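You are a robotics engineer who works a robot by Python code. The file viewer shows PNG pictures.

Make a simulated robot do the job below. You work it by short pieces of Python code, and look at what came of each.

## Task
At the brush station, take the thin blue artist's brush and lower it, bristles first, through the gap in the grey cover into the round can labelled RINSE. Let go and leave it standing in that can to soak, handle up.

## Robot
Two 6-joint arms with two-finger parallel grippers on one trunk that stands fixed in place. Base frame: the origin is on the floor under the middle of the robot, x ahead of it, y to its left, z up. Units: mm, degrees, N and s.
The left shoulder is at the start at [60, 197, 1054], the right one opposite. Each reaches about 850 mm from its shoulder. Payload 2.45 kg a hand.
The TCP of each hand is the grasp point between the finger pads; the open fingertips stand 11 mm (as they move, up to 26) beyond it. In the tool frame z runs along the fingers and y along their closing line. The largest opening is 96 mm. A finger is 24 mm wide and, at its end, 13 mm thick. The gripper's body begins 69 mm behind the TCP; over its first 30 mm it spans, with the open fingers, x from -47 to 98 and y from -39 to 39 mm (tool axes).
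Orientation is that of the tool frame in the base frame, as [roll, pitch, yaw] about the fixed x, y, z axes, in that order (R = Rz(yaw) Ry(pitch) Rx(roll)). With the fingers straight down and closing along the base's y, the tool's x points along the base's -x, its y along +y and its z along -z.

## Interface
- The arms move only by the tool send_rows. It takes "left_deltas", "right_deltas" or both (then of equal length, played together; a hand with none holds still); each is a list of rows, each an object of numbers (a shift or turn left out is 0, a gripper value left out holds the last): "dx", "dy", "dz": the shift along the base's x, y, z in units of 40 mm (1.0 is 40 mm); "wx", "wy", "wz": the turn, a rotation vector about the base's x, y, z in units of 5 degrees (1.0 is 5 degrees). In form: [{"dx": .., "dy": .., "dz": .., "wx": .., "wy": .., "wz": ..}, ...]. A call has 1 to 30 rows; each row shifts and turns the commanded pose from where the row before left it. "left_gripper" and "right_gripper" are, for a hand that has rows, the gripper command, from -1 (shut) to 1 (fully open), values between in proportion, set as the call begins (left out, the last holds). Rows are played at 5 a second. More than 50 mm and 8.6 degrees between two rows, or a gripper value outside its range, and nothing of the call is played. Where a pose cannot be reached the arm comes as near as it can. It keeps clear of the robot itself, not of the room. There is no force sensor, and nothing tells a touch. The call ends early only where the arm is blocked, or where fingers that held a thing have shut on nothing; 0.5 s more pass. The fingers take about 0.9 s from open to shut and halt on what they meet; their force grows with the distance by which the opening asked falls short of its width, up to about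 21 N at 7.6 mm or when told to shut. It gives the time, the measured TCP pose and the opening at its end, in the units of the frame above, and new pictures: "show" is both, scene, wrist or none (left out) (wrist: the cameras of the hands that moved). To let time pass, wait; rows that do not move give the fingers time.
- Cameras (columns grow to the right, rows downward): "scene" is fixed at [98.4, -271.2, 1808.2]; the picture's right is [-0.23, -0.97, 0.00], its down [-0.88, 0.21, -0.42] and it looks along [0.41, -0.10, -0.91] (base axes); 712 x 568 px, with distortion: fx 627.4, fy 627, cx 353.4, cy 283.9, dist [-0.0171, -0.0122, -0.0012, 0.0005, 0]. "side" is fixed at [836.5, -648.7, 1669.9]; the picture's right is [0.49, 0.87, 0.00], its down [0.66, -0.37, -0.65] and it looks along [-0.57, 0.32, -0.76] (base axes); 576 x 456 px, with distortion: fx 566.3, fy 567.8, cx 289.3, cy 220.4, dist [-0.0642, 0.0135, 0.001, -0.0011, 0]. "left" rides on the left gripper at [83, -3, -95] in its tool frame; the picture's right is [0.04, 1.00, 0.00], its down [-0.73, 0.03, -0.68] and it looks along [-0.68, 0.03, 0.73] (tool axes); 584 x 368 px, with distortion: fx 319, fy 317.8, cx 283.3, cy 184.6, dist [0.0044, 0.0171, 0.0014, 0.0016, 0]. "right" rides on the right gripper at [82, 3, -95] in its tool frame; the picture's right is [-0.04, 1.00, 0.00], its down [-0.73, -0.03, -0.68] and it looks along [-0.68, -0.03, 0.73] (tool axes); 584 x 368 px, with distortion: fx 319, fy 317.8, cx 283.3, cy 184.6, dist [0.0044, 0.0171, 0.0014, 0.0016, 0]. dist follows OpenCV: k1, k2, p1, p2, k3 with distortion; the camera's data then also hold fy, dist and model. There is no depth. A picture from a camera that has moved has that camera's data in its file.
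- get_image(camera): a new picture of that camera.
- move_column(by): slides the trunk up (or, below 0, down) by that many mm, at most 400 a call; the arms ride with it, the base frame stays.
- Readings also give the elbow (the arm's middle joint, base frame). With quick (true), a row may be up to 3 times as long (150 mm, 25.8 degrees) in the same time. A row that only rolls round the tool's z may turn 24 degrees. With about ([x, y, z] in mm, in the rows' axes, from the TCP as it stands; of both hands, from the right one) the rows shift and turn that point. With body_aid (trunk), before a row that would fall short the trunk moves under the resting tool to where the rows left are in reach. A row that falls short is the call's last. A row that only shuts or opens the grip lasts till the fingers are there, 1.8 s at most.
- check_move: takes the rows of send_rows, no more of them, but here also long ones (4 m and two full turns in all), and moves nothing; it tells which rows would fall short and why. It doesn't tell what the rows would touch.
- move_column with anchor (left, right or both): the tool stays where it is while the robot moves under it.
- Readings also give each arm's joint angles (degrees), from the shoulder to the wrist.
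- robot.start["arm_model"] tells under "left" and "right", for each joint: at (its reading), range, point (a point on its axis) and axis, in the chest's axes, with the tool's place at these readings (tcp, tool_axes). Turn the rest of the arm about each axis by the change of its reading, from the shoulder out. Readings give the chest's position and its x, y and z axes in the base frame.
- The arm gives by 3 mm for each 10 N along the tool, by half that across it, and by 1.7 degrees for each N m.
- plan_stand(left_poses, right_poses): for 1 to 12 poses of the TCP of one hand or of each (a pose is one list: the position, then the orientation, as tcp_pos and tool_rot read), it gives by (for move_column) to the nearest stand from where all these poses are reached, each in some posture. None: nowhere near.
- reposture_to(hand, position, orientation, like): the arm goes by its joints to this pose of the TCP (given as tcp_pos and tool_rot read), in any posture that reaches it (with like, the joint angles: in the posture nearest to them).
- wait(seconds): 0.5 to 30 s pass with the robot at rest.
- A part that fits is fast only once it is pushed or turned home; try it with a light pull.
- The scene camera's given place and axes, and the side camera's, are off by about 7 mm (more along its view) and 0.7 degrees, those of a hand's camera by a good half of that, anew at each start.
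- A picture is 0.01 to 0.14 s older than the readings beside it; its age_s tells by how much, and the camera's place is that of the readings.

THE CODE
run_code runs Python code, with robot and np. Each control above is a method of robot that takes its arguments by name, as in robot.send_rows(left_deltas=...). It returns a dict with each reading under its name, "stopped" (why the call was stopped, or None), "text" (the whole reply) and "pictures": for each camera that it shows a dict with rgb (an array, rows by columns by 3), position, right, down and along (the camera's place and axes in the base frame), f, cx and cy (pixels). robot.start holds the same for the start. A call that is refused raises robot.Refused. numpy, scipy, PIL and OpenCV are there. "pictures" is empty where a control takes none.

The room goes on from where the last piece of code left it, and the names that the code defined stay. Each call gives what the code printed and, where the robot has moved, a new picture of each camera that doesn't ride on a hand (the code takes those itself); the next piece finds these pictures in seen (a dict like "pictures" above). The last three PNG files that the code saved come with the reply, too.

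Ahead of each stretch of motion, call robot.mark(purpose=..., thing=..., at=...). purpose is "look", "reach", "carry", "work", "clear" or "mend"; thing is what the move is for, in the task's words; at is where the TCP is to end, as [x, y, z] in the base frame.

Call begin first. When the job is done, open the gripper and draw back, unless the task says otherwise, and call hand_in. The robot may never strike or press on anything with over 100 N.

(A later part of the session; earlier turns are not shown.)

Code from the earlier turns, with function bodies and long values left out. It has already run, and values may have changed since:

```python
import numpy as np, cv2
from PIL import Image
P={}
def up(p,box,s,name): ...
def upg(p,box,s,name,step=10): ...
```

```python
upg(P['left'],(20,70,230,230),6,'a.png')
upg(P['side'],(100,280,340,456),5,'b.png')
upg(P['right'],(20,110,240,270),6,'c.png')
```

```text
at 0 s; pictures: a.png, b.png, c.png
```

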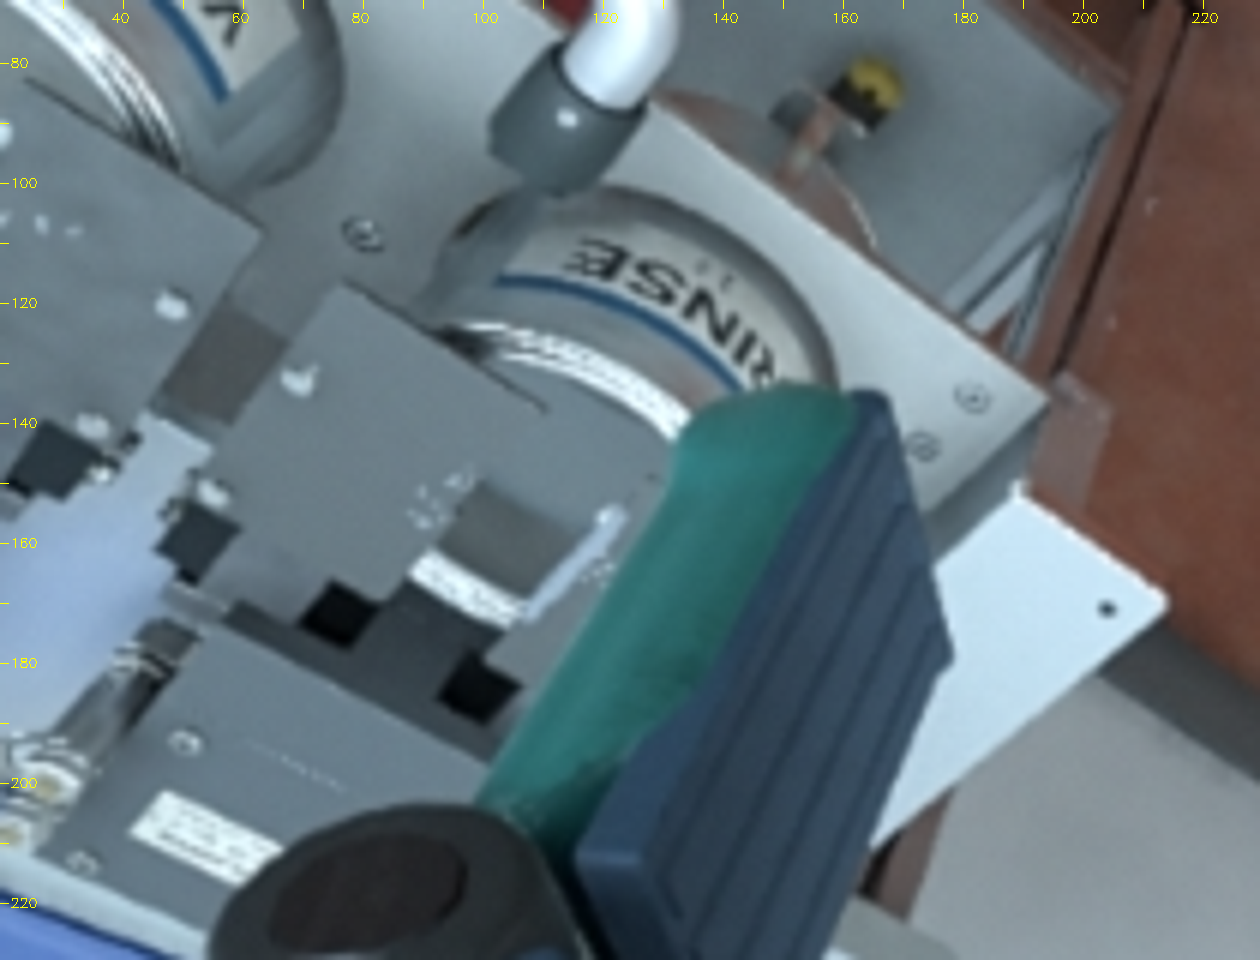

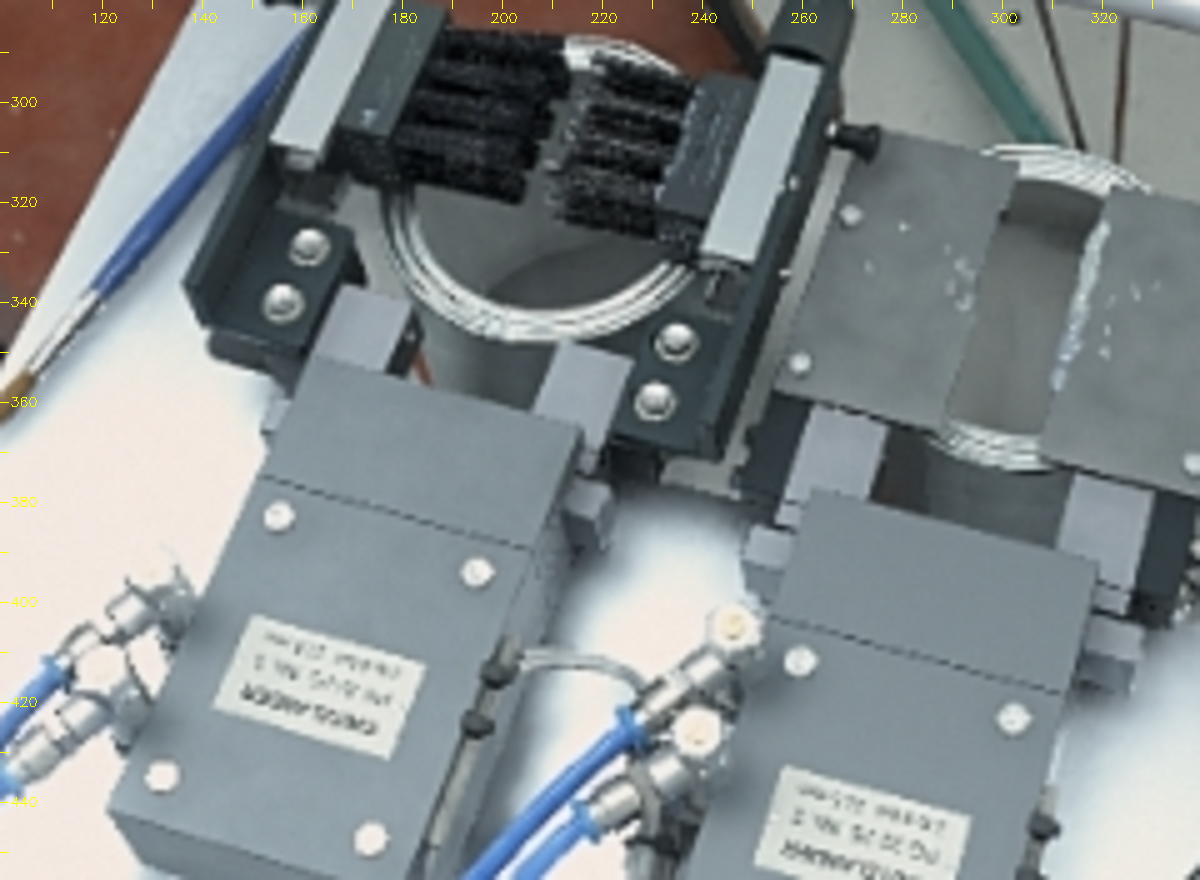

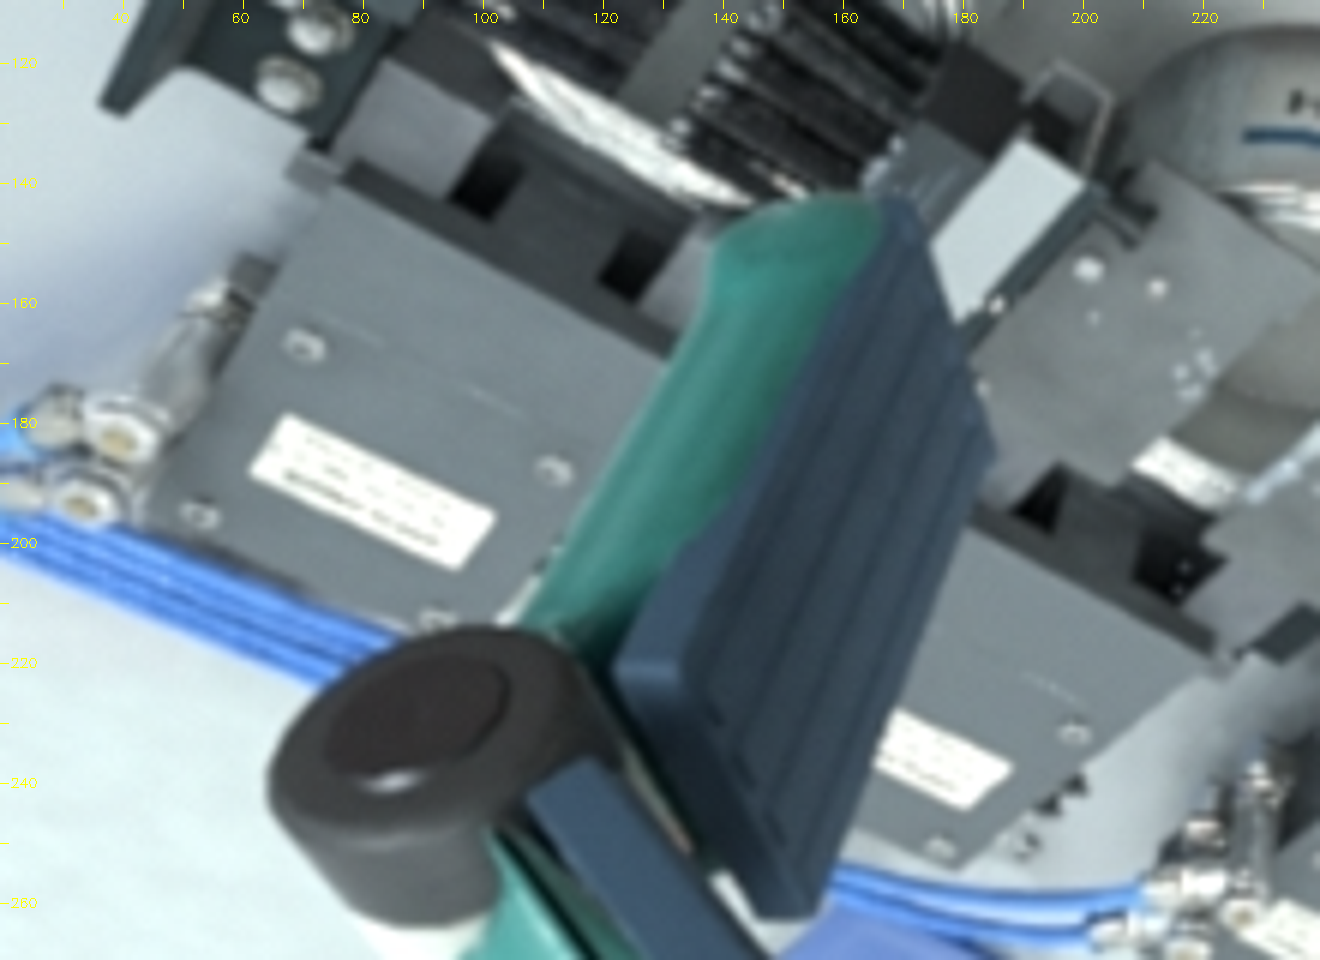

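```python
from scipy.optimize import least_squares
from scipy.spatial.transform import Rotation as Rot
CR={'S1':('scene',470,280,8),'D1':('side',60,240,8),'R1':('right',0,0,8),'S2':('scene',215,140,7),'D2':('side',330,290,7),'R2':('right',220,130,7),'L3':('left',20,70,6),'D3':('side',100,280,5),'R3':('right',20,110,6),'S0':('scene',200,100,3)}
OBS={
'holeL':dict(S2=(110,625),D2=(1162,465),R2=(1101,658),L3=(1107,608)),
'holeR':dict(S1=(576,1021),D1=(705,269)),
'cLF':dict(S2=(484,517),D2=(828,532),R2=(770,746)),
'cLB':dict(S2=(604,360),D2=(802,762),R2=(622,832)),
'cRF':dict(S2=(917,758),D2=(252,394),R2=(419,519),L3=(297,381)),
'cRB':dict(S2=(1036,593),D2=(205,615),R2=(271,627),L3=(212,493)),
'rcLF':dict(S2=(910,140),D2=(595,1143),R2=(318,945)),
'rcRF':dict(S2=(1118,248),D2=(280,1063),R2=(148,862),L3=(185,742)),
'hset':dict(S2=(666,1104),D2=(355,111),R2=(736,230),L3=(568,118)),
'tL1':dict(S2=(342,832),R2=(924,427),L3=(972,397)),
'tL2':dict(S2=(404,750),R2=(849,477),L3=(921,446)),
'tR1':dict(S1=(219,908),R1=(985,108)),
'tR2':dict(S1=(276,796),R1=(916,244)),
'wF':dict(S1=(489,263),D1=(815,715),R1=(586,915)),
'wB':dict(S1=(533,186),D1=(773,805),R1=(544,993)),
'wFo':dict(S1=(399,657),D1=(897,251),R1=(604,470)),
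'wFi':dict(S1=(320,612),D1=(973,268),R1=(733,548)),
'wBo':dict(S1=(560,352),D1=(752,542),R1=(430,824)),
'wBi':dict(S1=(481,311),D1=(832,562),R1=(553,893)),
'ccRF':dict(S0=(1016,481),D1=(766,1145),R3=(304,346)),
'ccLF':dict(S0=(915,429),D1=(1084,1236),R3=(553,470)),
'ccRB':dict(S0=(1075,376),D3=(162,776),R3=(200,514)),
'ccLB':dict(S0=(976,325),D3=(370,840),R3=(435,618)),
'b_fh':dict(S1=(818,428),D1=(478,788),R1=(168,605)),
'b_fb':dict(S1=(914,326),D1=(366,918),R1=(62,715)),
'b_tip':dict(S1=(997,231),D1=(268,1047)),
'b_end':dict(S1=(264,1051),D1=(979,180)),
'knob':dict(D1=(748,302),R1=(385,362)),
'gLF':dict(S2=(568,720),D2=(625,350),R2=(738,590)),
'gLB':dict(S2=(781,429),D2=(567,750),R2=(475,765)),
'gRF':dict(S2=(674,777),D2=(490,319),R2=(660,527),L3=(549,410)),
'gRB':dict(S2=(886,487),D2=(420,713)),
'oLF':dict(S2=(389,617),D2=(870,405),R2=(882,682)),
'oRF':dict(S2=(861,885),D2=(252,262),R2=(497,422),L3=(345,283)),
'brkB':dict(S1=(685,152),D1=(618,772),R1=(310,1027)),
}
def px(k,xy):
    c,x0,y0,s=CR[k]; return c,np.array([x0+xy[0]/s-0.5,y0+xy[1]/s-0.5])
def camR(p):
    R=np.array([p['right'],p['down'],p['along']],float).T
    u,_,vt=np.linalg.svd(R); return u@vt
def proj(p,X,d=None):
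    R=camR(p); t=np.array(p['position'],float)
    if d is not None:
        t=t+R@d[:3]; R=R@Rot.from_rotvec(np.radians(d[3:])).as_matrix()
    Xc=(np.atleast_2d(X)-t)@R
    x=Xc[:,0]/Xc[:,2]; y=Xc[:,1]/Xc[:,2]; r2=x*x+y*y
    k1,k2,p1,p2,k3=p['dist']; f=1+k1*r2+k2*r2**2+k3*r2**3
    xd=x*f+2*p1*x*y+p2*(r2+2*x*x); yd=y*f+p1*(r2+2*y*y)+2*p2*x*y
    return np.squeeze(np.c_[p['f']*xd+p['cx'],p['fy']*yd+p['cy']])
def ray(p,uv,d=None):
    R=camR(p); t=np.array(p['position'],float)
    if d is not None:
        t=t+R@d[:3]; R=R@Rot.from_rotvec(np.radians(d[3:])).as_matrix()
    K=np.array([[p['f'],0,p['cx']],[0,p['fy'],p['cy']],[0,0,1]])
    n=cv2.undistortPoints(np.array([[uv]],float),K,np.array(p['dist'],float))[0,0]
    v=R@np.array([n[0],n[1],1]); return t,v/np.linalg.norm(v)
def tri(rays):
    A=np.zeros((3,3));b=np.zeros(3)
    for t,v in rays:
        M=np.eye(3)-np.outer(v,v);A+=M;b+=M@t
    return np.linalg.solve(A,b)
MOUNT={'scene':'scene','side':'side','left':'left','right':'right'}
cams=['scene','side','left','right']
def BA(verbose=True):
    names=list(OBS)
    X0=np.array([tri([ray(P[px(k,v)[0]],px(k,v)[1]) for k,v in OBS[n].items()]) for n in names])
    sig={'scene':[4,4,6,.4,.4,.4],'side':[4,4,6,.4,.4,.4],'left':[2.2,2.2,3,.25,.25,.25],'right':[2.2,2.2,3,.25,.25,.25]}
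    def res(z):
        D={c:z[6*i:6*i+6] for i,c in enumerate(cams)}; X=z[24:].reshape(-1,3); r=[]
        for n,x in zip(names,X):
            for k,v in OBS[n].items():
                c,uv=px(k,v); r.append((proj(P[c],x,D[MOUNT[c]])-uv)/0.4)
        for c in cams: r.append(D[c]/np.array(sig[c]))
        return np.concatenate(r)
    s=least_squares(res,np.r_[np.zeros(24),X0.ravel()],loss='soft_l1',f_scale=2)
    D={c:s.x[6*i:6*i+6] for i,c in enumerate(cams)}; X=dict(zip(names,s.x[24:].reshape(-1,3)))
    if verbose:
        for c in cams: print(c,D[c].round(2))
        for n,x0 in zip(names,X0):
            print(n,X[n].round(1),x0.round(1),[round(float(np.linalg.norm(proj(P[px(k,v)[0]],X[n],D[MOUNT[px(k,v)[0]]])-px(k,v)[1])),1) for k,v in OBS[n].items()])
    return D,X,s
D,X,s=BA()
C=np.linalg.inv(s.jac.T@s.jac); i=list(OBS).index('b_fh'); print(np.sqrt(np.diag(C))[24+3*i:27+3*i])
```

```text
scene [-5.63  0.16  4.64 -0.14 -0.19 -0.1 ]
side [ 3.79  3.38 -0.67 -0.58  0.26  0.09]
left [-0.53  0.26 -1.37 -0.06 -0.05  0.14]
right [-1.42 -0.75 -2.44 -0.01  0.06  0.01]
holeL [ 656.6 -181.7  892.4] [ 647.6 -184.9  902.2] [0.1, 0.1, 0.3, 0.2]
holeR [ 254.  -583.6  891.4] [ 249.6 -586.7  909.9] [0.1, 0.1]
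cLF [ 642.4 -273.8  930.2] [ 632.1 -278.8  942.9] [0.1, 0.2, 0.3]
cLB [ 677.9 -309.5  930.1] [ 667.5 -313.8  942. ] [0.3, 0.1, 0.2]
cRF [ 558.2 -357.7  929.8] [ 551.8 -358.5  937.7] [0.1, 0.2, 0.3, 0.3]
cRB [ 593.9 -393.6  929.6] [ 587.4 -394.3  937. ] [0.1, 0.2, 0.2, 0.1]
rcLF [ 717.3 -391.9  937.2] [ 707.1 -394.8  947.8] [0.4, 0.1, 0.4]
rcRF [ 676.6 -433.1  937.3] [ 669.8 -433.5  943.7] [0.0, 0.0, 0.2, 0.2]
hset [ 500.5 -286.2  900.9] [ 494.  -288.   910.9] [0.1, 0.1, 0.2, 0.1]
tL1 [ 614.2 -224.7  846.1] [ 618.  -227.4  841.8] [0.1, 0.1, 0.0]
tL2 [ 633.  -243.3  846. ] [ 637.3 -246.2  841.1] [0.1, 0.0, 0.1]
tR1 [ 298.7 -539.4  845.3] [ 312.5 -566.3  785.2] [0.1, 0.1]
tR2 [ 317.1 -556.9  847.4] [ 330.5 -582.   796.3] [0.1, 0.1]
wF [ 387.7 -604.3  930.1] [ 382.6 -604.4  940.9] [0.2, 0.1, 0.1]
wB [ 401.1 -617.8  929.8] [ 395.9 -617.9  940.3] [0.2, 0.1, 0.2]
wFo [ 313.2 -554.6  951. ] [ 308.9 -555.1  962.5] [0.1, 0.1, 0.0]
wFi [ 324.  -543.4  950.6] [ 319.6 -543.9  962.5] [0.4, 0.2, 0.2]
wBo [ 361.1 -602.6  951.3] [ 356.5 -602.8  961.6] [0.1, 0.1, 0.1]
wBi [ 372.4 -591.2  951.1] [ 367.4 -591.5  961.7] [0.2, 0.0, 0.1]
ccRF [ 465.9 -643.   937.1] [ 460.1 -643.   946.9] [0.2, 0.1, 0.2]
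ccLF [ 507.2 -602.   936.7] [ 500.7 -602.3  946.9] [0.2, 0.1, 0.2]
ccRB [ 518.4 -695.6  936.6] [ 512.4 -695.4  945.8] [0.3, 0.1, 0.2]
ccLB [ 559.7 -654.9  936.5] [ 553.1 -654.9  945.9] [0.3, 0.0, 0.3]
b_fh [ 350.9 -665.5  898.1] [ 346.6 -665.2  909. ] [0.6, 0.6, 0.2]
b_fb [ 367.3 -692.1  898.3] [ 362.6 -691.9  908.7] [0.4, 0.0, 0.3]
b_tip [ 382.4 -716.4  896.2] [ 376.5 -718.   913.4] [0.1, 0.1]
b_end [ 261.8 -525.2  892.8] [ 257.3 -529.1  911.6] [0.1, 0.2]
knob [ 302.8 -582.7  940.3] [ 298.3 -580.4  950.4] [0.3, 0.1]
gLF [ 587.8 -283.1  926.8] [ 577.9 -288.   940.2] [0.3, 0.1, 0.4]
gLB [ 652.  -346.7  926.9] [ 642.  -350.3  938.9] [0.4, 0.0, 0.4]
gRF [ 567.5 -302.8  925.7] [ 560.5 -304.3  934.3] [0.5, 0.1, 0.3, 0.2]
gRB [ 631.2 -366.8  926.3] [ 622.  -373.5  945. ] [0.2, 0.1]
oLF [ 623.4 -247.   926.8] [ 613.1 -252.6  940. ] [0.6, 0.4, 0.1]
oRF [ 531.9 -338.6  926.1] [ 525.5 -339.8  934.7] [0.1, 0.4, 0.2, 0.4]
brkB [ 394.1 -639.7  949.7] [ 389.  -640.   959.5] [0.1, 0.7, 0.3]
[2.51737985 3.40979181 3.82159007]
at 0 s; pictures: none, as the robot has not moved
```

```python
AM=robot.start['arm_model']['right']
J=[0,1,3,4,5,6]
q0=np.array(AM['at'])[J]; rng=np.array(AM['range'])[J]; JP=np.array(AM['point'])[J]; JA=np.array(AM['axis'])[J]
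JA=JA/np.linalg.norm(JA,axis=1)[:,None]
chest=np.array(robot.start['chest position'])
T0R=np.array(AM['tool_axes']).T; T0p=np.array(AM['tcp'])
def fk(q,dz=0,full=False):
    R=np.eye(3);t=np.zeros(3);pts=[]
    for i in range(6):
        pts.append(R@JP[i]+t+chest+[0,0,dz])
        Ri=Rot.from_rotvec(JA[i]*np.radians(q[i]-q0[i])).as_matrix(); ti=JP[i]-Ri@JP[i]
        t=R@ti+t;R=R@Ri
    p=R@T0p+t+chest+[0,0,dz]
    return (p,R@T0R,np.array(pts)) if full else (p,R@T0R)
def ik(p,R,qi,dz=0):
    def r(q):
        a,b=fk(q,dz); return np.r_[a-p,200*Rot.from_matrix(b@R.T).as_rotvec()]
    s=least_squares(r,qi); return s.x,np.linalg.norm(s.fun)
def rpy(R): return Rot.from_matrix(R).as_euler('xyz',degrees=True)
def Rm(e): return Rot.from_euler('xyz',e,degrees=True).as_matrix()
UP=np.array([0,0,1.]); U=np.array([1,1,0])/2**.5; V=np.array([1,-1,0])/2**.5
d=X['b_fb']-X['b_end']; d[2]=0; d/=np.linalg.norm(d); print(d)
def graspR(a,d=d):
    a=np.radians(a); z=d*np.cos(a)-UP*np.sin(a); x=-d*np.sin(a)-UP*np.cos(a); return np.c_[x,np.cross(z,x),z]
def finalR(a,az):
    a=np.radians(a); h=np.array([np.cos(np.radians(az)),np.sin(np.radians(az)),0])
    z=-UP*np.cos(a)+h*np.sin(a); x=UP*np.sin(a)+h*np.cos(a); return np.c_[x,np.cross(z,x),z]
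print(rng.T)
for dz in [0,-100]:
  for a in [45,55,60,65,75,90]:
    R=graspR(a); p=X['b_end']+11*d-17*R[:,2]
    q,e=ik(p,R,q0,dz); print('dz',dz,'a',a,'grasp',q.round(0),round(e,1))
    for az in [0,30,45,60,80]:
        Rf=finalR(a,az); pf=np.array([595,-310,847+215])-17*Rf[:,2]
        qq=q.copy()
        from scipy.spatial.transform import Slerp
        sl=Slerp([0,1],Rot.from_matrix([R,Rf]))
        for t in np.linspace(0,1,8): qq,e=ik(p+(pf-p)*t+[0,0,100],sl(t).as_matrix(),qq,dz)
        q2,e2=ik(pf,Rf,qq,dz)
        print('    az',az,qq.round(0),round(e,1),q2.round(0),round(e2,1),'rot',round(np.degrees(Rot.from_matrix(Rf@R.T).magnitude())))
```

```text
[ 0.53455103 -0.8451362   0.        ]
[[-129.  -84.    2. -164. -115. -172.]
 [ 129.  118.  147.  164.  115.  172.]]
dz 0 a 45 grasp [ 57.   8. 151.  10. -42. -16.] 0.0
    az 0 [  2.   8.  95. 156. -32.   5.] 0.0 [  7.  12. 109. 142. -14.  18.] 0.0 rot 140
    az 30 [ 13.  13.  82. 197. -50. -57.] 0.0 [ 18.  17.  96. 208. -35. -73.] 0.0 rot 121
    az 45 [ 17.  20.  70. 203. -66. -72.] 0.0 [ 21.  23.  85. 210. -52. -86.] 0.0 rot 113
    az 60 [ 18.  30.  52. 205. -84. -82.] 0.0 [ 22.  30.  70. 208. -69. -94.] 0.0 rot 106
    az 80 [  19.   50.   13.  208. -113.  -87.] 11.5 [  22.   45.   43.  205.  -95. -102.] 0.0 rot 97
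dz 0 a 55 grasp [ 56.   4. 144.  25. -23. -29.] 0.0
    az 0 [  4.   4. 106. 148. -15.  13.] 0.0 [  9.  11. 117. 212.   6. -54.] 0.0 rot 140
    az 30 [ 17.  11.  91. 216. -42. -75.] 0.0 [  22.   16.  102.  234.  -33. -100.] 0.0 rot 121
    az 45 [ 21.  18.  77. 217. -61. -85.] 0.0 [  25.   22.   90.  226.  -51. -102.] 0.0 rot 113
    az 60 [ 23.  28.  59. 217. -81. -90.] 0.0 [  26.   31.   74.  220.  -70. -104.] 0.0 rot 106
    az 80 [  22.   52.   13.  219. -113.  -87.] 8.1 [  25.   47.   42.  215.  -97. -105.] 0.0 rot 97
dz 0 a 60 grasp [ 55.   3. 140.  43. -15. -47.] 0.0
    az 0 [  5.   3. 110. 130.  -7.  30.] 0.0 [ 11.  11. 121. 181.  14. -24.] 0.0 rot 140
    az 30 [ 19.  10.  95. 227. -40. -86.] 0.0 [  24.   16.  105.  247.  -35. -114.] 0.0 rot 121
    az 45 [ 23.  18.  81. 225. -60. -92.] 0.0 [  27.   23.   92.  234.  -52. -110.] 0.0 rot 113
    az 60 [ 24.  28.  62. 222. -80. -94.] 0.0 [  28.   32.   75.  226.  -71. -108.] 0.0 rot 106
    az 80 [  24.   53.   13.  224. -113.  -87.] 6.2 [  27.   75.  -16.  227. -121.  -83.] 0.0 rot 97
dz 0 a 65 grasp [ 55.   3. 136.  81. -11. -84.] 0.0
    az 0 [  6.   3. 115. 215.   5. -56.] 0.0 [ 12.  12. 124. 173.  23. -16.] 0.0 rot 140
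    az 30 [ 21.  10.  98. 239. -40. -98.] 0.0 [  26.   17.  107.  258.  -38. -126.] 0.0 rot 121
    az 45 [ 25.  18.  84. 232. -60. -99.] 0.0 [  29.   24.   94.  241.  -54. -117.] 0.0 rot 113
    az 60 [ 26.  28.  65. 228. -80. -98.] 0.0 [  30.   33.   76.  231.  -72. -113.] 0.0 rot 106
    az 80 [  25.   55.   13.  230. -113.  -87.] 4.2 [  28.   50.   42.  224. -100. -107.] 0.0 rot 97
dz 0 a 75 grasp [ 54.   5. 127. -38.  19.  35.] 0.0
    az 0 [  9.   3. 122. 170.  21. -12.] 0.0 [ 15.  15. 129. 165.  41. -12.] 0.0 rot 140
    az 30 [ 25.  10. 104.  80.  44.  60.] 0.0 [ 30.  20. 111.  94.  47.  37.] 0.0 rot 121
    az 45 [28. 19. 89. 67. 62. 68.] 0.0 [32. 26. 96. 73. 60. 50.] 0.0 rot 113
    az 60 [29. 29. 70. 59. 81. 74.] 0.0 [33. 35. 78. 61. 76. 59.] 0.0 rot 106
    az 80 [ 28.  56.  18.  59. 112.  91.] 0.0 [ 31.  53.  42.  53. 102.  70.] 0.0 rot 97
dz 0 a 90 grasp [ 54.  12. 113. -18.  40.  15.] 0.0
    az 0 [ 13.   9. 129. 162.  49.  -8.] 0.0 [ 19.  24. 133. 159.  68. -12.] 0.0 rot 140
    az 30 [ 29.  15. 110. 101.  58.  37.] 0.0 [ 33.  27. 113. 106.  65.  21.] 0.0 rot 121
    az 45 [32. 23. 95. 84. 71. 51.] 0.0 [36. 33. 98. 86. 72. 37.] 0.0 rot 113
    az 60 [32. 32. 75. 73. 86. 62.] 0.0 [36. 41. 79. 73. 85. 50.] 0.0 rot 106
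    az 80 [ 30.  53.  35.  70. 109.  82.] 0.0 [ 33.  58.  43.  65. 107.  68.] 0.0 rot 97
dz -100 a 45 grasp [ 51. -14. 146.  40. -19. -45.] 0.0
    az 0 [ -4.   9.  75. 159. -52.   1.] 0.0 [  2.   8.  95. 156. -32.   5.] 0.0 rot 140
    az 30 [  8.  16.  59. 191. -68. -46.] 0.0 [ 13.  13.  82. 197. -50. -57.] 0.0 rot 121
    az 45 [ 12.  26.  40. 199. -86. -59.] 0.0 [ 17.  20.  70. 203. -66. -72.] 0.0 rot 113
    az 60 [  14.   40.   13.  206. -106.  -66.] 12.1 [  18.   66.  -26.  210. -122.  -62.] 0.0 rot 106
    az 80 [  16.   42.   13.  211. -111.  -80.] 47.2 [  19.   50.   13.  208. -113.  -87.] 11.5 rot 97
dz -100 a 55 grasp [ 50. -14. 138. -74.  14.  71.] 0.0
    az 0 [ -2.   3.  88. -23.  35. 184.] 0.0 [  4.   4. 106. -32.  15. 193.] 0.0 rot 140
    az 30 [ 12.  11.  72.  24.  56. 123.] 0.0 [ 17.  11.  91.  36.  42. 105.] 0.0 rot 121
    az 45 [ 17.  20.  56.  31.  75. 111.] 0.0 [21. 18. 77. 37. 61. 95.] 0.0 rot 113
    az 60 [ 19.  40.  17.  36. 103. 111.] 0.0 [23. 28. 59. 37. 81. 90.] 0.0 rot 106
    az 80 [ 20.  44.  13.  42. 111. 101.] 40.3 [ 22.  52.  13.  39. 113.  93.] 8.0 rot 97
dz -100 a 60 grasp [ 50. -12. 134. -49.  18.  46.] 0.0
    az 0 [ -1.   1.  94. -25.  26. 186.] 0.0 [  5.   3. 110. -50.   7. 210.] 0.0 rot 140
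    az 30 [ 14.   9.  77.  32.  51. 116.] 0.0 [19. 10. 95. 47. 40. 94.] 0.0 rot 121
    az 45 [ 19.  18.  61.  38.  71. 106.] 0.0 [23. 18. 81. 45. 60. 88.] 0.0 rot 113
    az 60 [ 21.  33.  33.  41.  95. 105.] 0.0 [24. 28. 62. 42. 80. 86.] 0.0 rot 106
    az 80 [ 22.  45.  13.  48. 111. 101.] 36.5 [ 24.  53.  13.  44. 113.  93.] 6.1 rot 97
dz -100 a 65 grasp [ 50. -11. 129. -36.  24.  33.] 0.0
    az 0 [  0.  -1.  99. -29.  17. 190.] 0.0 [  6.   3. 115.  35.  -5. 124.] 0.0 rot 140
    az 30 [ 16.   7.  82.  41.  48. 107.] 0.0 [21. 10. 98. 59. 40. 82.] 0.0 rot 121
    az 45 [ 21.  17.  67.  45.  69. 100.] 0.0 [25. 18. 84. 52. 60. 81.] 0.0 rot 113
    az 60 [ 22.  31.  41.  46.  91. 100.] 0.0 [26. 28. 65. 48. 80. 82.] 0.0 rot 106
    az 80 [ 23.  47.  13.  53. 111. 102.] 32.5 [ 25.  55.  13.  50. 113.  93.] 4.1 rot 97
dz -100 a 75 grasp [ 50.  -7. 120. -23.  38.  20.] 0.0
    az 0 [  3.  -2. 109.  53.  -3. 107.] 0.0 [  9.   3. 122. -10. -21. 168.] 0.0 rot 140
    az 30 [20.  6. 91. 63. 45. 86.] 0.0 [ 25.  10. 104.  80.  44.  60.] 0.0 rot 121
    az 45 [24. 15. 75. 59. 66. 87.] 0.0 [28. 19. 89. 67. 62. 68.] 0.0 rot 113
    az 60 [26. 28. 52. 57. 87. 91.] 0.0 [29. 29. 70. 59. 81. 74.] 0.0 rot 106
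    az 80 [ 25.  50.  13.  63. 111. 103.] 23.8 [ 28.  56.  18.  59. 112.  91.] 0.0 rot 97
dz -100 a 90 grasp [ 51.   2. 105. -15.  58.  13.] 0.0
    az 0 [  7.  -1. 119. 166.  29.  -8.] 0.0 [ 13.   9. 129. 162.  49.  -8.] 0.0 rot 140
    az 30 [ 24.   7. 101.  91.  52.  57.] 0.0 [ 29.  15. 110. 101.  58.  37.] 0.0 rot 121
    az 45 [28. 16. 85. 79. 69. 69.] 0.0 [32. 23. 95. 84. 71. 51.] 0.0 rot 113
    az 60 [29. 28. 64. 73. 87. 78.] 0.0 [32. 32. 75. 73. 86. 62.] 0.0 rot 106
    az 80 [ 28.  54.  13.  77. 111. 103.] 9.8 [ 30.  53.  35.  70. 109.  82.] 0.0 rot 97
at 0 s; pictures: none, as the robot has not moved
```

```python
def rows_from(poses):
    rows=[]
    for (p0,R0),(p1,R1) in zip(poses[:-1],poses[1:]):
        dp=(p1-p0)/40; w=np.degrees(Rot.from_matrix(R1@R0.T).as_rotvec())/5
        rows.append(dict(dx=float(dp[0]),dy=float(dp[1]),dz=float(dp[2]),wx=float(w[0]),wy=float(w[1]),wz=float(w[2])))
    return rows
def ease(t): return t*t*(3-2*t)
def line(p0,R0,p1,R1,n):
    sl=Slerp([0,1],Rot.from_matrix([R0,R1]))
    return [(p0+(p1-p0)*ease(t),sl(ease(t)).as_matrix()) for t in np.linspace(0,1,n+1)]
def bez(pts,t):
    pts=[np.array(p,float) for p in pts]
    while len(pts)>1: pts=[a+(b-a)*t for a,b in zip(pts[:-1],pts[1:])]
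    return pts[0]
cp=np.array(robot.start['right_tcp_pos'],float); cR=Rm(robot.start['right_tool_rot'])
Rg=graspR(75)
pg=X['b_end']+9*d+[0,0,1.5]-21*Rg[:,2]
ppre=pg-55*Rg[:,2]
print(pg,ppre,rpy(Rg))
sl=Slerp([0,1],Rot.from_matrix([cR,Rg]))
path=[(bez([cp,ppre-70*Rg[:,2],ppre],ease(t)),sl(ease(t)).as_matrix()) for t in np.linspace(0,1,15)]
rows=rows_from(path)
print(max(np.hypot(np.hypot(r['dx'],r['dy']),r['dz'])*40 for r in rows),max(np.hypot(np.hypot(r['wx'],r['wy']),r['wz'])*5 for r in rows))
q=q0.copy()
for p,R in path+[(pg,Rg)]:
    q,e=ik(p,R,q); print(p.round(0),q.round(0),round(e,1))
print(robot.check_move(right_deltas=rows+rows_from(line(ppre,Rg,pg,Rg,4)))['text'])
```

```text
[ 263.66932758 -528.205712    914.55312437] [ 256.05996831 -516.17515805  967.67904482] [180.          15.         122.31346836]
33.877701908720056 6.315220527026424
[ 277. -338. 1183.] [  3. -17. 105. -20.  91.  -4.] 0.0
[ 276. -342. 1179.] [  5. -18. 106. -20.  90.  -4.] 0.0
[ 274. -355. 1167.] [  9. -18. 108. -20.  87.  -5.] 0.0
[ 271. -374. 1149.] [ 15. -19. 110. -20.  82.  -7.] 0.0
[ 267. -397. 1128.] [ 22. -19. 113. -20.  76.  -8.] 0.0
[ 263. -420. 1104.] [ 30. -18. 116. -19.  69.  -9.] 0.0
[ 259. -443. 1079.] [ 36. -17. 118. -19.  61.  -8.] 0.0
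[ 257. -464. 1055.] [ 42. -15. 120. -18.  54.  -6.] 0.0
[ 255. -481. 1033.] [ 46. -12. 122. -18.  48.  -3.] 0.0
[ 254. -495. 1014.] [ 49. -10. 123. -19.  42.   2.] 0.0
[ 254. -504.  998.] [ 50.  -8. 124. -21.  37.   8.] 0.0
[ 254. -510.  985.] [ 51.  -7. 126. -23.  34.  14.] 0.0
[ 255. -514.  975.] [ 52.  -6. 127. -25.  31.  20.] 0.0
[ 256. -516.  970.] [ 52.  -5. 127. -27.  29.  24.] 0.0
[ 256. -516.  968.] [ 52.  -5. 127. -28.  29.  25.] 0.0
[ 264. -528.  915.] [ 54.   4. 128. -37.  20.  34.] 0.0
every row is in reach
at 0 s; pictures: scene, side
```

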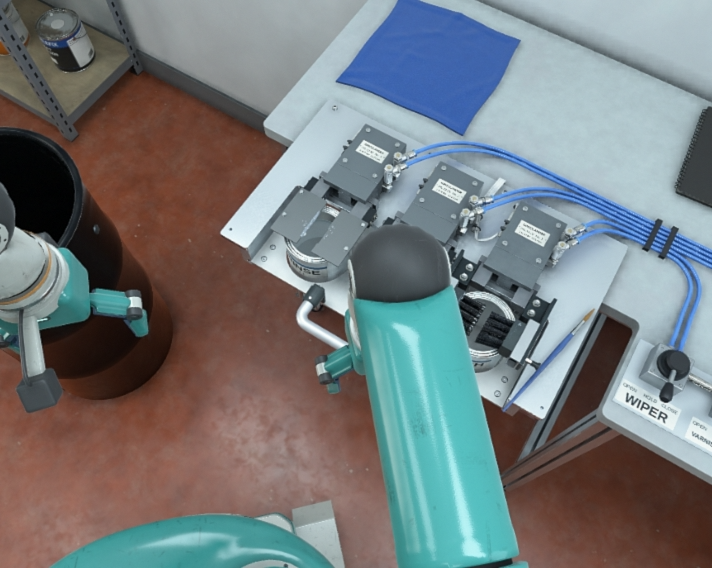

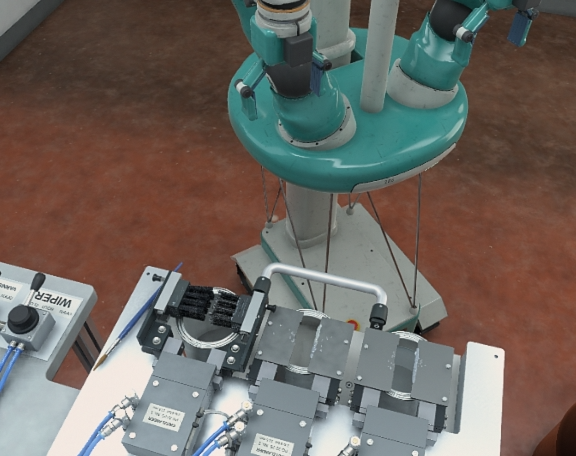

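```python
robot.mark(purpose='reach',thing="thin blue artist's brush",at=[float(v) for v in pg.round(1)])
r=robot.send_rows(right_deltas=rows,right_gripper=-0.54,show='both')
cp,cR=path[-1]
print(r['text'])
r1=r
for c in ['right','scene','side']:
    P[c+'1']=r['pictures'][c] if c in r['pictures'] else robot.get_image(camera=c)['pictures'][c]
print({k:v for k,v in P['right1'].items() if k!='rgb'})
upg(P['right1'],(0,0,584,368),2,'a.png',step=20)
upg(P['right1'],(200,60,380,240),7,'b.png')
```

```text
t: 3.8
left_tcp_pos: [368.0, -53.6, 1227.3]
left_tool_rot: [-179.9, -0.1, -180.0]
left_grip_width: 95.9
left_joint angles: [-50.4, 29.3, 0.0, 65.6, -12.8, 100.5, 49.9]
left_elbow: [185.0, 151.2, 1366.0]
right_tcp_pos: [256.5, -517.1, 971.0]
right_tool_rot: [179.9, 15.0, 122.4]
right_grip_width: 22.0
right_joint angles: [51.9, -5.1, 0.0, 126.9, -26.6, 29.3, 24.2]
right_elbow: [64.1, -318.4, 1369.2]
right joints allow a turn about the tool's z of: [150.0, -190.0]
trunk travel left (down, up): [-529.0, 61.0]
chest position: [0.4, -0.0, 1053.2]
chest axes: [[1.0, 0.0, -0.0003], [0.0, 1.0, 0.0], [0.0003, 0.0, 1.0]]
{'position': array([ 203.1, -427.4, 1040. ]), 'right': array([0.8642, 0.5028, 0.0143]), 'down': array([ 0.2566, -0.4651,  0.8473]), 'along': array([ 0.4327, -0.7285, -0.531 ]), 'f': 319.0, 'cx': 283.3, 'cy': 184.6, 'fy': 317.8, 'dist': array([0.0044, 0.0171, 0.0014, 0.0016, 0.    ]), 'model': 'radial', 'age_s': 0.12}
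at 4 s; pictures: scene, side, a.png, b.png
```

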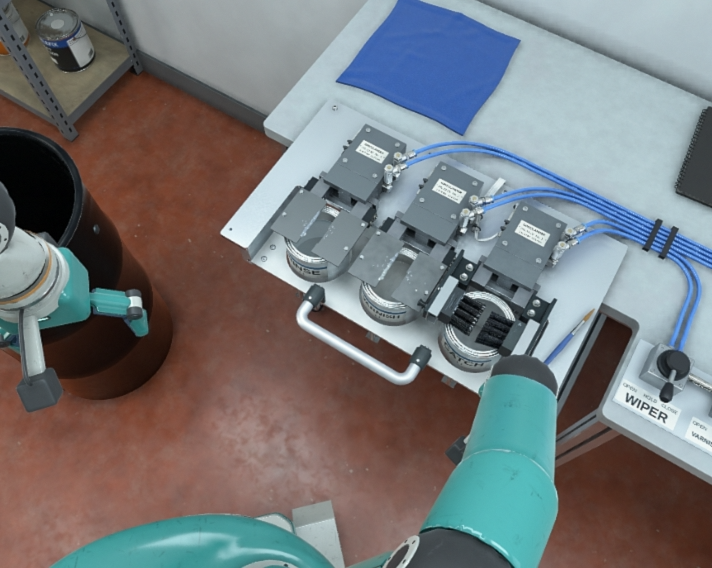

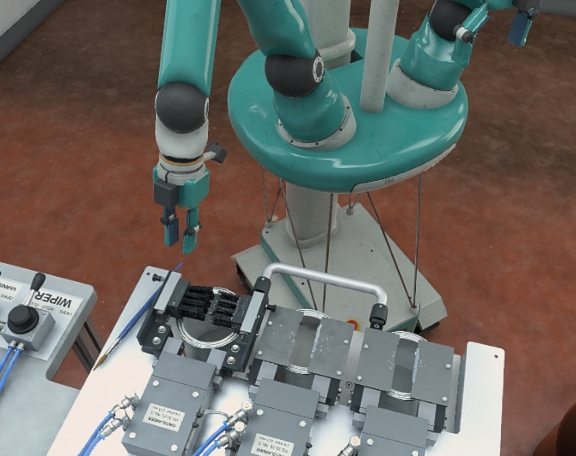

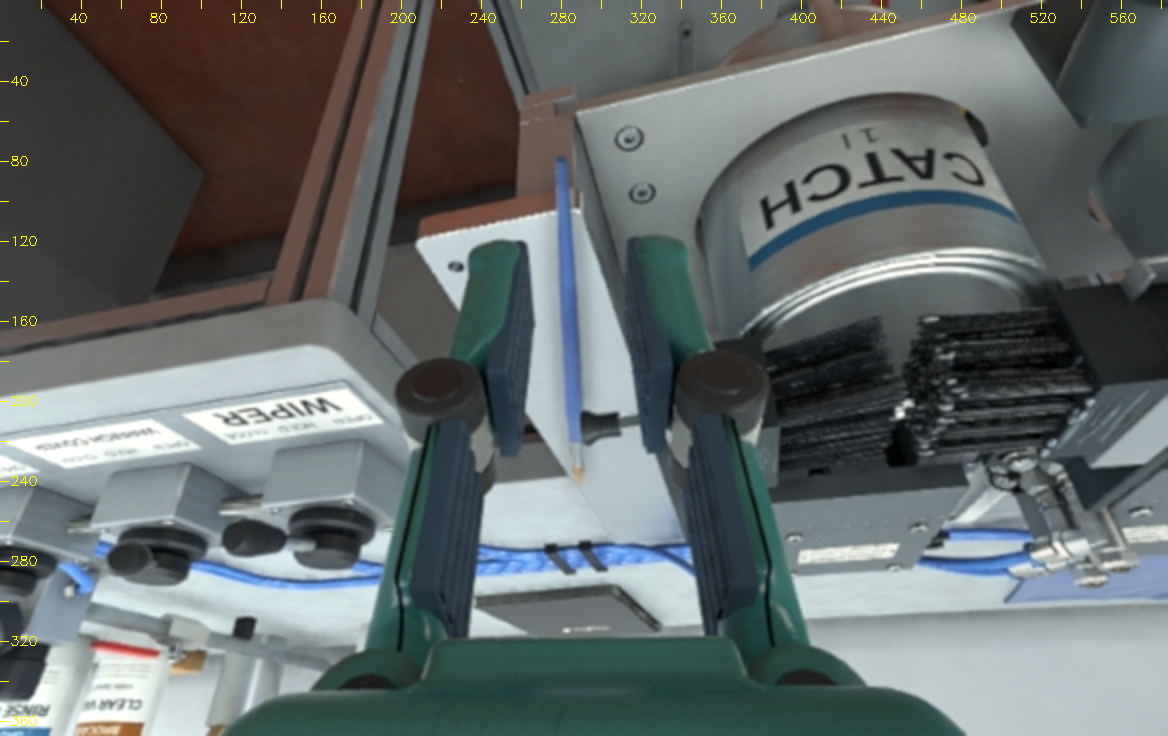

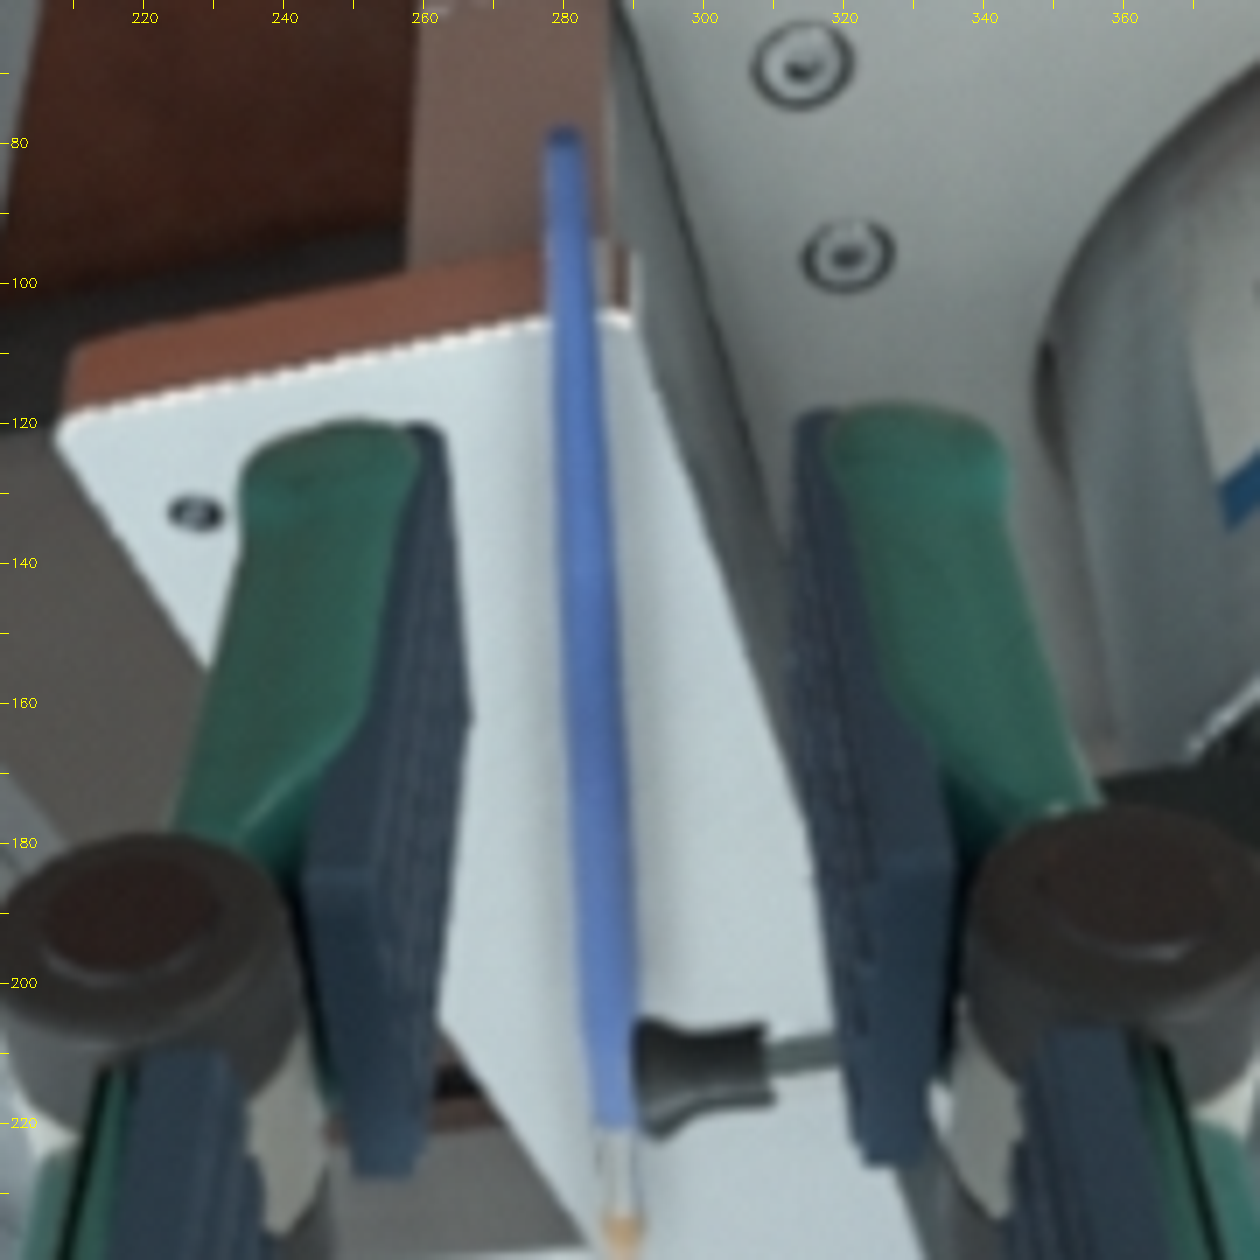

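```python
CR.update({'R4':('right1',200,60,7),'R5':('right1',0,0,2)})
MOUNT.update({'right1':'right','scene1':'scene','side1':'side'})
for n,v in dict(holeR=(195,514),tR1=(803,66),tR2=(848,256),b_end=(564,137),b_fh=(614,1128),b_fb=(621,1218),knob=(645,1078)).items(): OBS[n]['R4']=v
for n,v in dict(ccRF=(794,537),ccLF=(919,527),ccLB=(894,568),b_tip=(579,484)).items(): OBS[n]['R5']=v
D,X,s=BA()
upg(P['side1'],(130,170,230,300),9,'a.png')
upg(P['right'],(130,120,460,280),4,'b.png')
p1=np.array(r1['right_tcp_pos']);R1=Rm(r1['right_tool_rot'])
print((P['right1']['position']-p1)@R1)
for pt in [(12,-11,25.5),(12,11,25.5),(-12,-11,25.5),(-12,11,25.5)]:
    w=p1+R1@np.array(pt); print(pt,((proj(P['right1'],w,D['right'])+.5-[200,60])*7).round(),((proj(P['right1'],w)+.5-[200,60])*7).round(),((proj(P['side1'],w,D['side'])+.5-[130,170])*9).round())
```

```text
scene [-7.35  1.59  6.69 -0.24  0.05 -0.16]
side [ 4.02  0.89  5.63 -0.31  0.1   0.38]
left [-2.18 -0.83 -4.1   0.13 -0.26  0.08]
right [-1.15 -0.54 -6.08  0.16 -0.11 -0.14]
holeL [ 648.9 -184.3  896.8] [ 647.6 -184.9  902.2] [0.2, 0.1, 0.3, 0.1]
holeR [ 249.7 -581.5  899.1] [ 250.  -585.4  904. ] [0.2, 0.3, 0.2]
cLF [ 635.  -275.5  934.6] [ 632.1 -278.8  942.9] [0.1, 0.2, 0.3]
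cLB [ 670.1 -310.9  934.5] [ 667.5 -313.8  942. ] [0.3, 0.2, 0.1]
cRF [ 551.4 -358.4  934.9] [ 551.8 -358.5  937.7] [0.1, 0.2, 0.3, 0.3]
cRB [ 586.7 -394.1  934.8] [ 587.4 -394.3  937. ] [0.1, 0.2, 0.2, 0.1]
rcLF [ 709.  -392.6  941.8] [ 707.1 -394.8  947.8] [0.4, 0.1, 0.3]
rcRF [ 668.6 -433.4  942.2] [ 669.8 -433.5  943.7] [0.1, 0.1, 0.1, 0.2]
hset [ 494.2 -287.6  906.4] [ 494.  -288.   910.9] [0.1, 0.1, 0.2, 0.1]
tL1 [ 606.9 -227.1  851.2] [ 618.  -227.4  841.8] [0.1, 0.1, 0.0]
tL2 [ 625.4 -245.6  851.1] [ 637.3 -246.2  841.1] [0.1, 0.1, 0.0]
tR1 [ 294.  -538.5  853. ] [ 301.1 -546.4  840.9] [0.1, 0.2, 0.1]
tR2 [ 312.6 -556.6  853.3] [ 319.5 -563.9  843.3] [0.2, 0.3, 0.1]
wF [ 382.2 -602.4  937.2] [ 382.6 -604.4  940.9] [0.2, 0.1, 0.1]
wB [ 395.4 -615.8  936.9] [ 395.9 -617.9  940.3] [0.2, 0.1, 0.2]
wFo [ 308.5 -553.   958.2] [ 308.9 -555.1  962.5] [0.2, 0.2, 0.0]
wFi [ 319.2 -541.9  957.7] [ 319.6 -543.9  962.5] [0.4, 0.2, 0.2]
wBo [ 355.9 -600.6  958.3] [ 356.5 -602.8  961.6] [0.1, 0.1, 0.1]
wBi [ 367.1 -589.3  958.1] [ 367.4 -591.5  961.7] [0.2, 0.1, 0.1]
ccRF [ 459.6 -641.   943.2] [ 460.4 -643.2  944.7] [0.3, 0.2, 0.4, 0.3]
ccLF [ 500.7 -600.3  943. ] [ 500.9 -602.5  944.9] [0.1, 0.1, 0.3, 0.1]
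ccRB [ 511.6 -692.9  943.4] [ 512.4 -695.4  945.8] [0.3, 0.2, 0.2]
ccLB [ 552.6 -652.6  943.4] [ 553.3 -655.   944.7] [0.3, 0.1, 0.3, 0.2]
b_fh [ 345.4 -662.9  906.8] [ 346.8 -665.2  908.1] [0.4, 0.8, 0.6, 0.7]
b_fb [ 361.8 -689.1  907. ] [ 363.1 -691.7  907.9] [0.5, 0.2, 0.4, 0.4]
b_tip [ 376.9 -713.2  904.8] [ 377.3 -717.7  907.7] [0.2, 0.0, 0.2]
b_end [ 257.5 -523.8  901.2] [ 257.4 -527.3  907.7] [0.2, 0.2, 0.0]
knob [ 298.2 -580.7  948. ] [ 298.5 -580.1  949.7] [0.3, 0.1, 0.1]
gLF [ 580.8 -284.7  931.5] [ 577.9 -288.   940.2] [0.3, 0.2, 0.4]
gLB [ 644.4 -347.7  931.7] [ 642.  -350.3  938.9] [0.4, 0.1, 0.3]
gRF [ 560.7 -304.1  930.6] [ 560.5 -304.3  934.3] [0.6, 0.1, 0.3, 0.2]
gRB [ 623.7 -367.7  931.2] [ 622.  -373.5  945. ] [0.2, 0.2]
oLF [ 616.2 -248.9  931.2] [ 613.1 -252.6  940. ] [0.6, 0.5, 0.2]
oRF [ 525.3 -339.5  931.4] [ 525.5 -339.8  934.7] [0.1, 0.4, 0.3, 0.5]
brkB [ 388.5 -637.4  956.7] [ 389.  -640.   959.5] [0.1, 0.7, 0.3]
[ 82.93523324   3.14000907 -93.65114751]
(12, -11, 25.5) [430. 439.] [398. 404.] [434. 633.]
(12, 11, 25.5) [776. 427.] [760. 390.] [534. 677.]
(-12, -11, 25.5) [460. 731.] [433. 711.] [353. 701.]
(-12, 11, 25.5) [770. 721.] [756. 700.] [455. 747.]
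at 4 s; pictures: a.png, b.png
```

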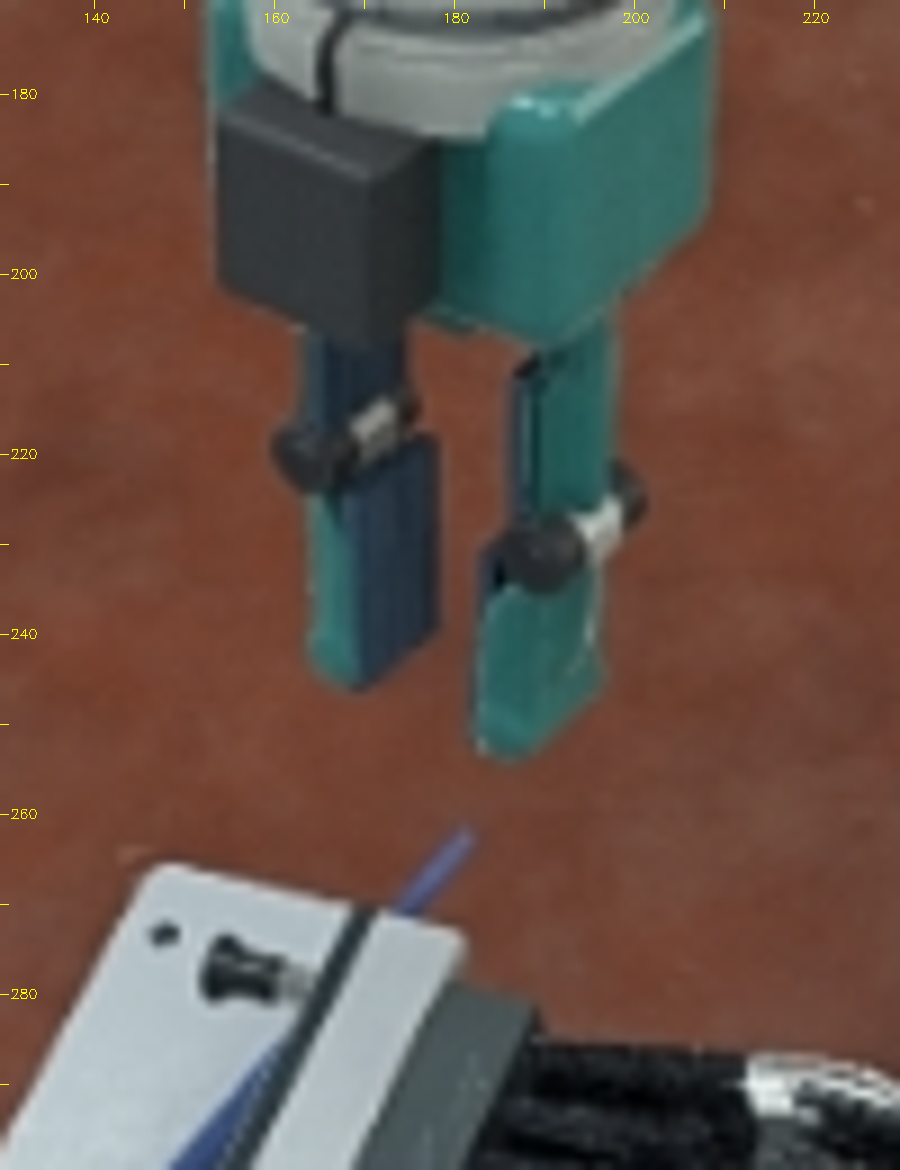

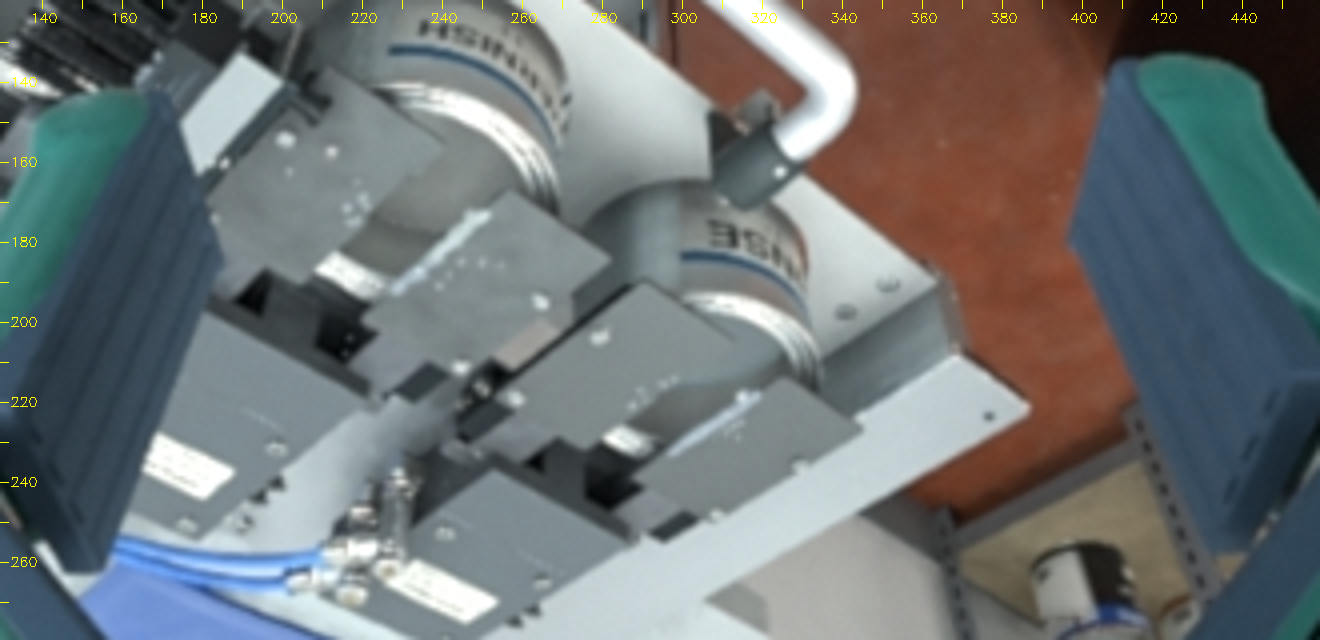

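```python
for c in ['left','right','right']:
    g=robot.get_image(camera=c); p=g['pictures'][c]
    print(c,p['position'],p['right'],p['along'],[ (k,g[k]) for k in g if 'tcp' in k or 'rot' in k])
P['right1b']=p
print(np.abs(p['rgb'].astype(float)-P['right1']['rgb']).mean())
print(cv2.phaseCorrelate(p['rgb'][:110].mean(2),P['right1']['rgb'][:110].mean(2)))
for rr,k in [(robot.start,'right'),(r1,'right1')]:
    Rr=Rm(rr['right_tool_rot']); print((Rr.T@camR(P[k])).T.round(4), (P[k]['position']-rr['right_tcp_pos'])@Rr)
    print('fk',fk(np.array(rr['right_joint angles'])[J])[0],rr['right_tcp_pos'])
```

```text
left [ 284.5  -55.7 1322.8] [-4.29e-02  9.99e-01  3.00e-04] [ 0.6788  0.0294 -0.7338] []
right [ 203.1 -427.4 1040. ] [0.8642 0.5028 0.0143] [ 0.4327 -0.7285 -0.531 ] []
right [ 203.1 -427.4 1040. ] [0.8642 0.5028 0.0143] [ 0.4327 -0.7285 -0.531 ] []
2.4413837601747073
((0.0160052166726814, 0.002085842716482489), 0.9688366368714544)
[[-3.750e-02  9.993e-01  7.000e-04]
 [-7.351e-01 -2.710e-02 -6.774e-01]
 [-6.769e-01 -2.590e-02  7.356e-01]] [ 79.90354349   1.96054507 -95.6       ]
fk [ 278.24648728 -338.43222502 1185.9403526 ] [277.3, -337.7, 1183.0]
[[-0.0409  0.9992 -0.0021]
 [-0.7314 -0.0314 -0.6812]
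 [-0.6807 -0.0263  0.7321]] [ 82.93523324   3.14000907 -93.65114751]
fk [ 256.25929149 -517.155123    972.35178468] [256.5, -517.1, 971.0]
at 4 s; pictures: none, as the robot has not moved
```

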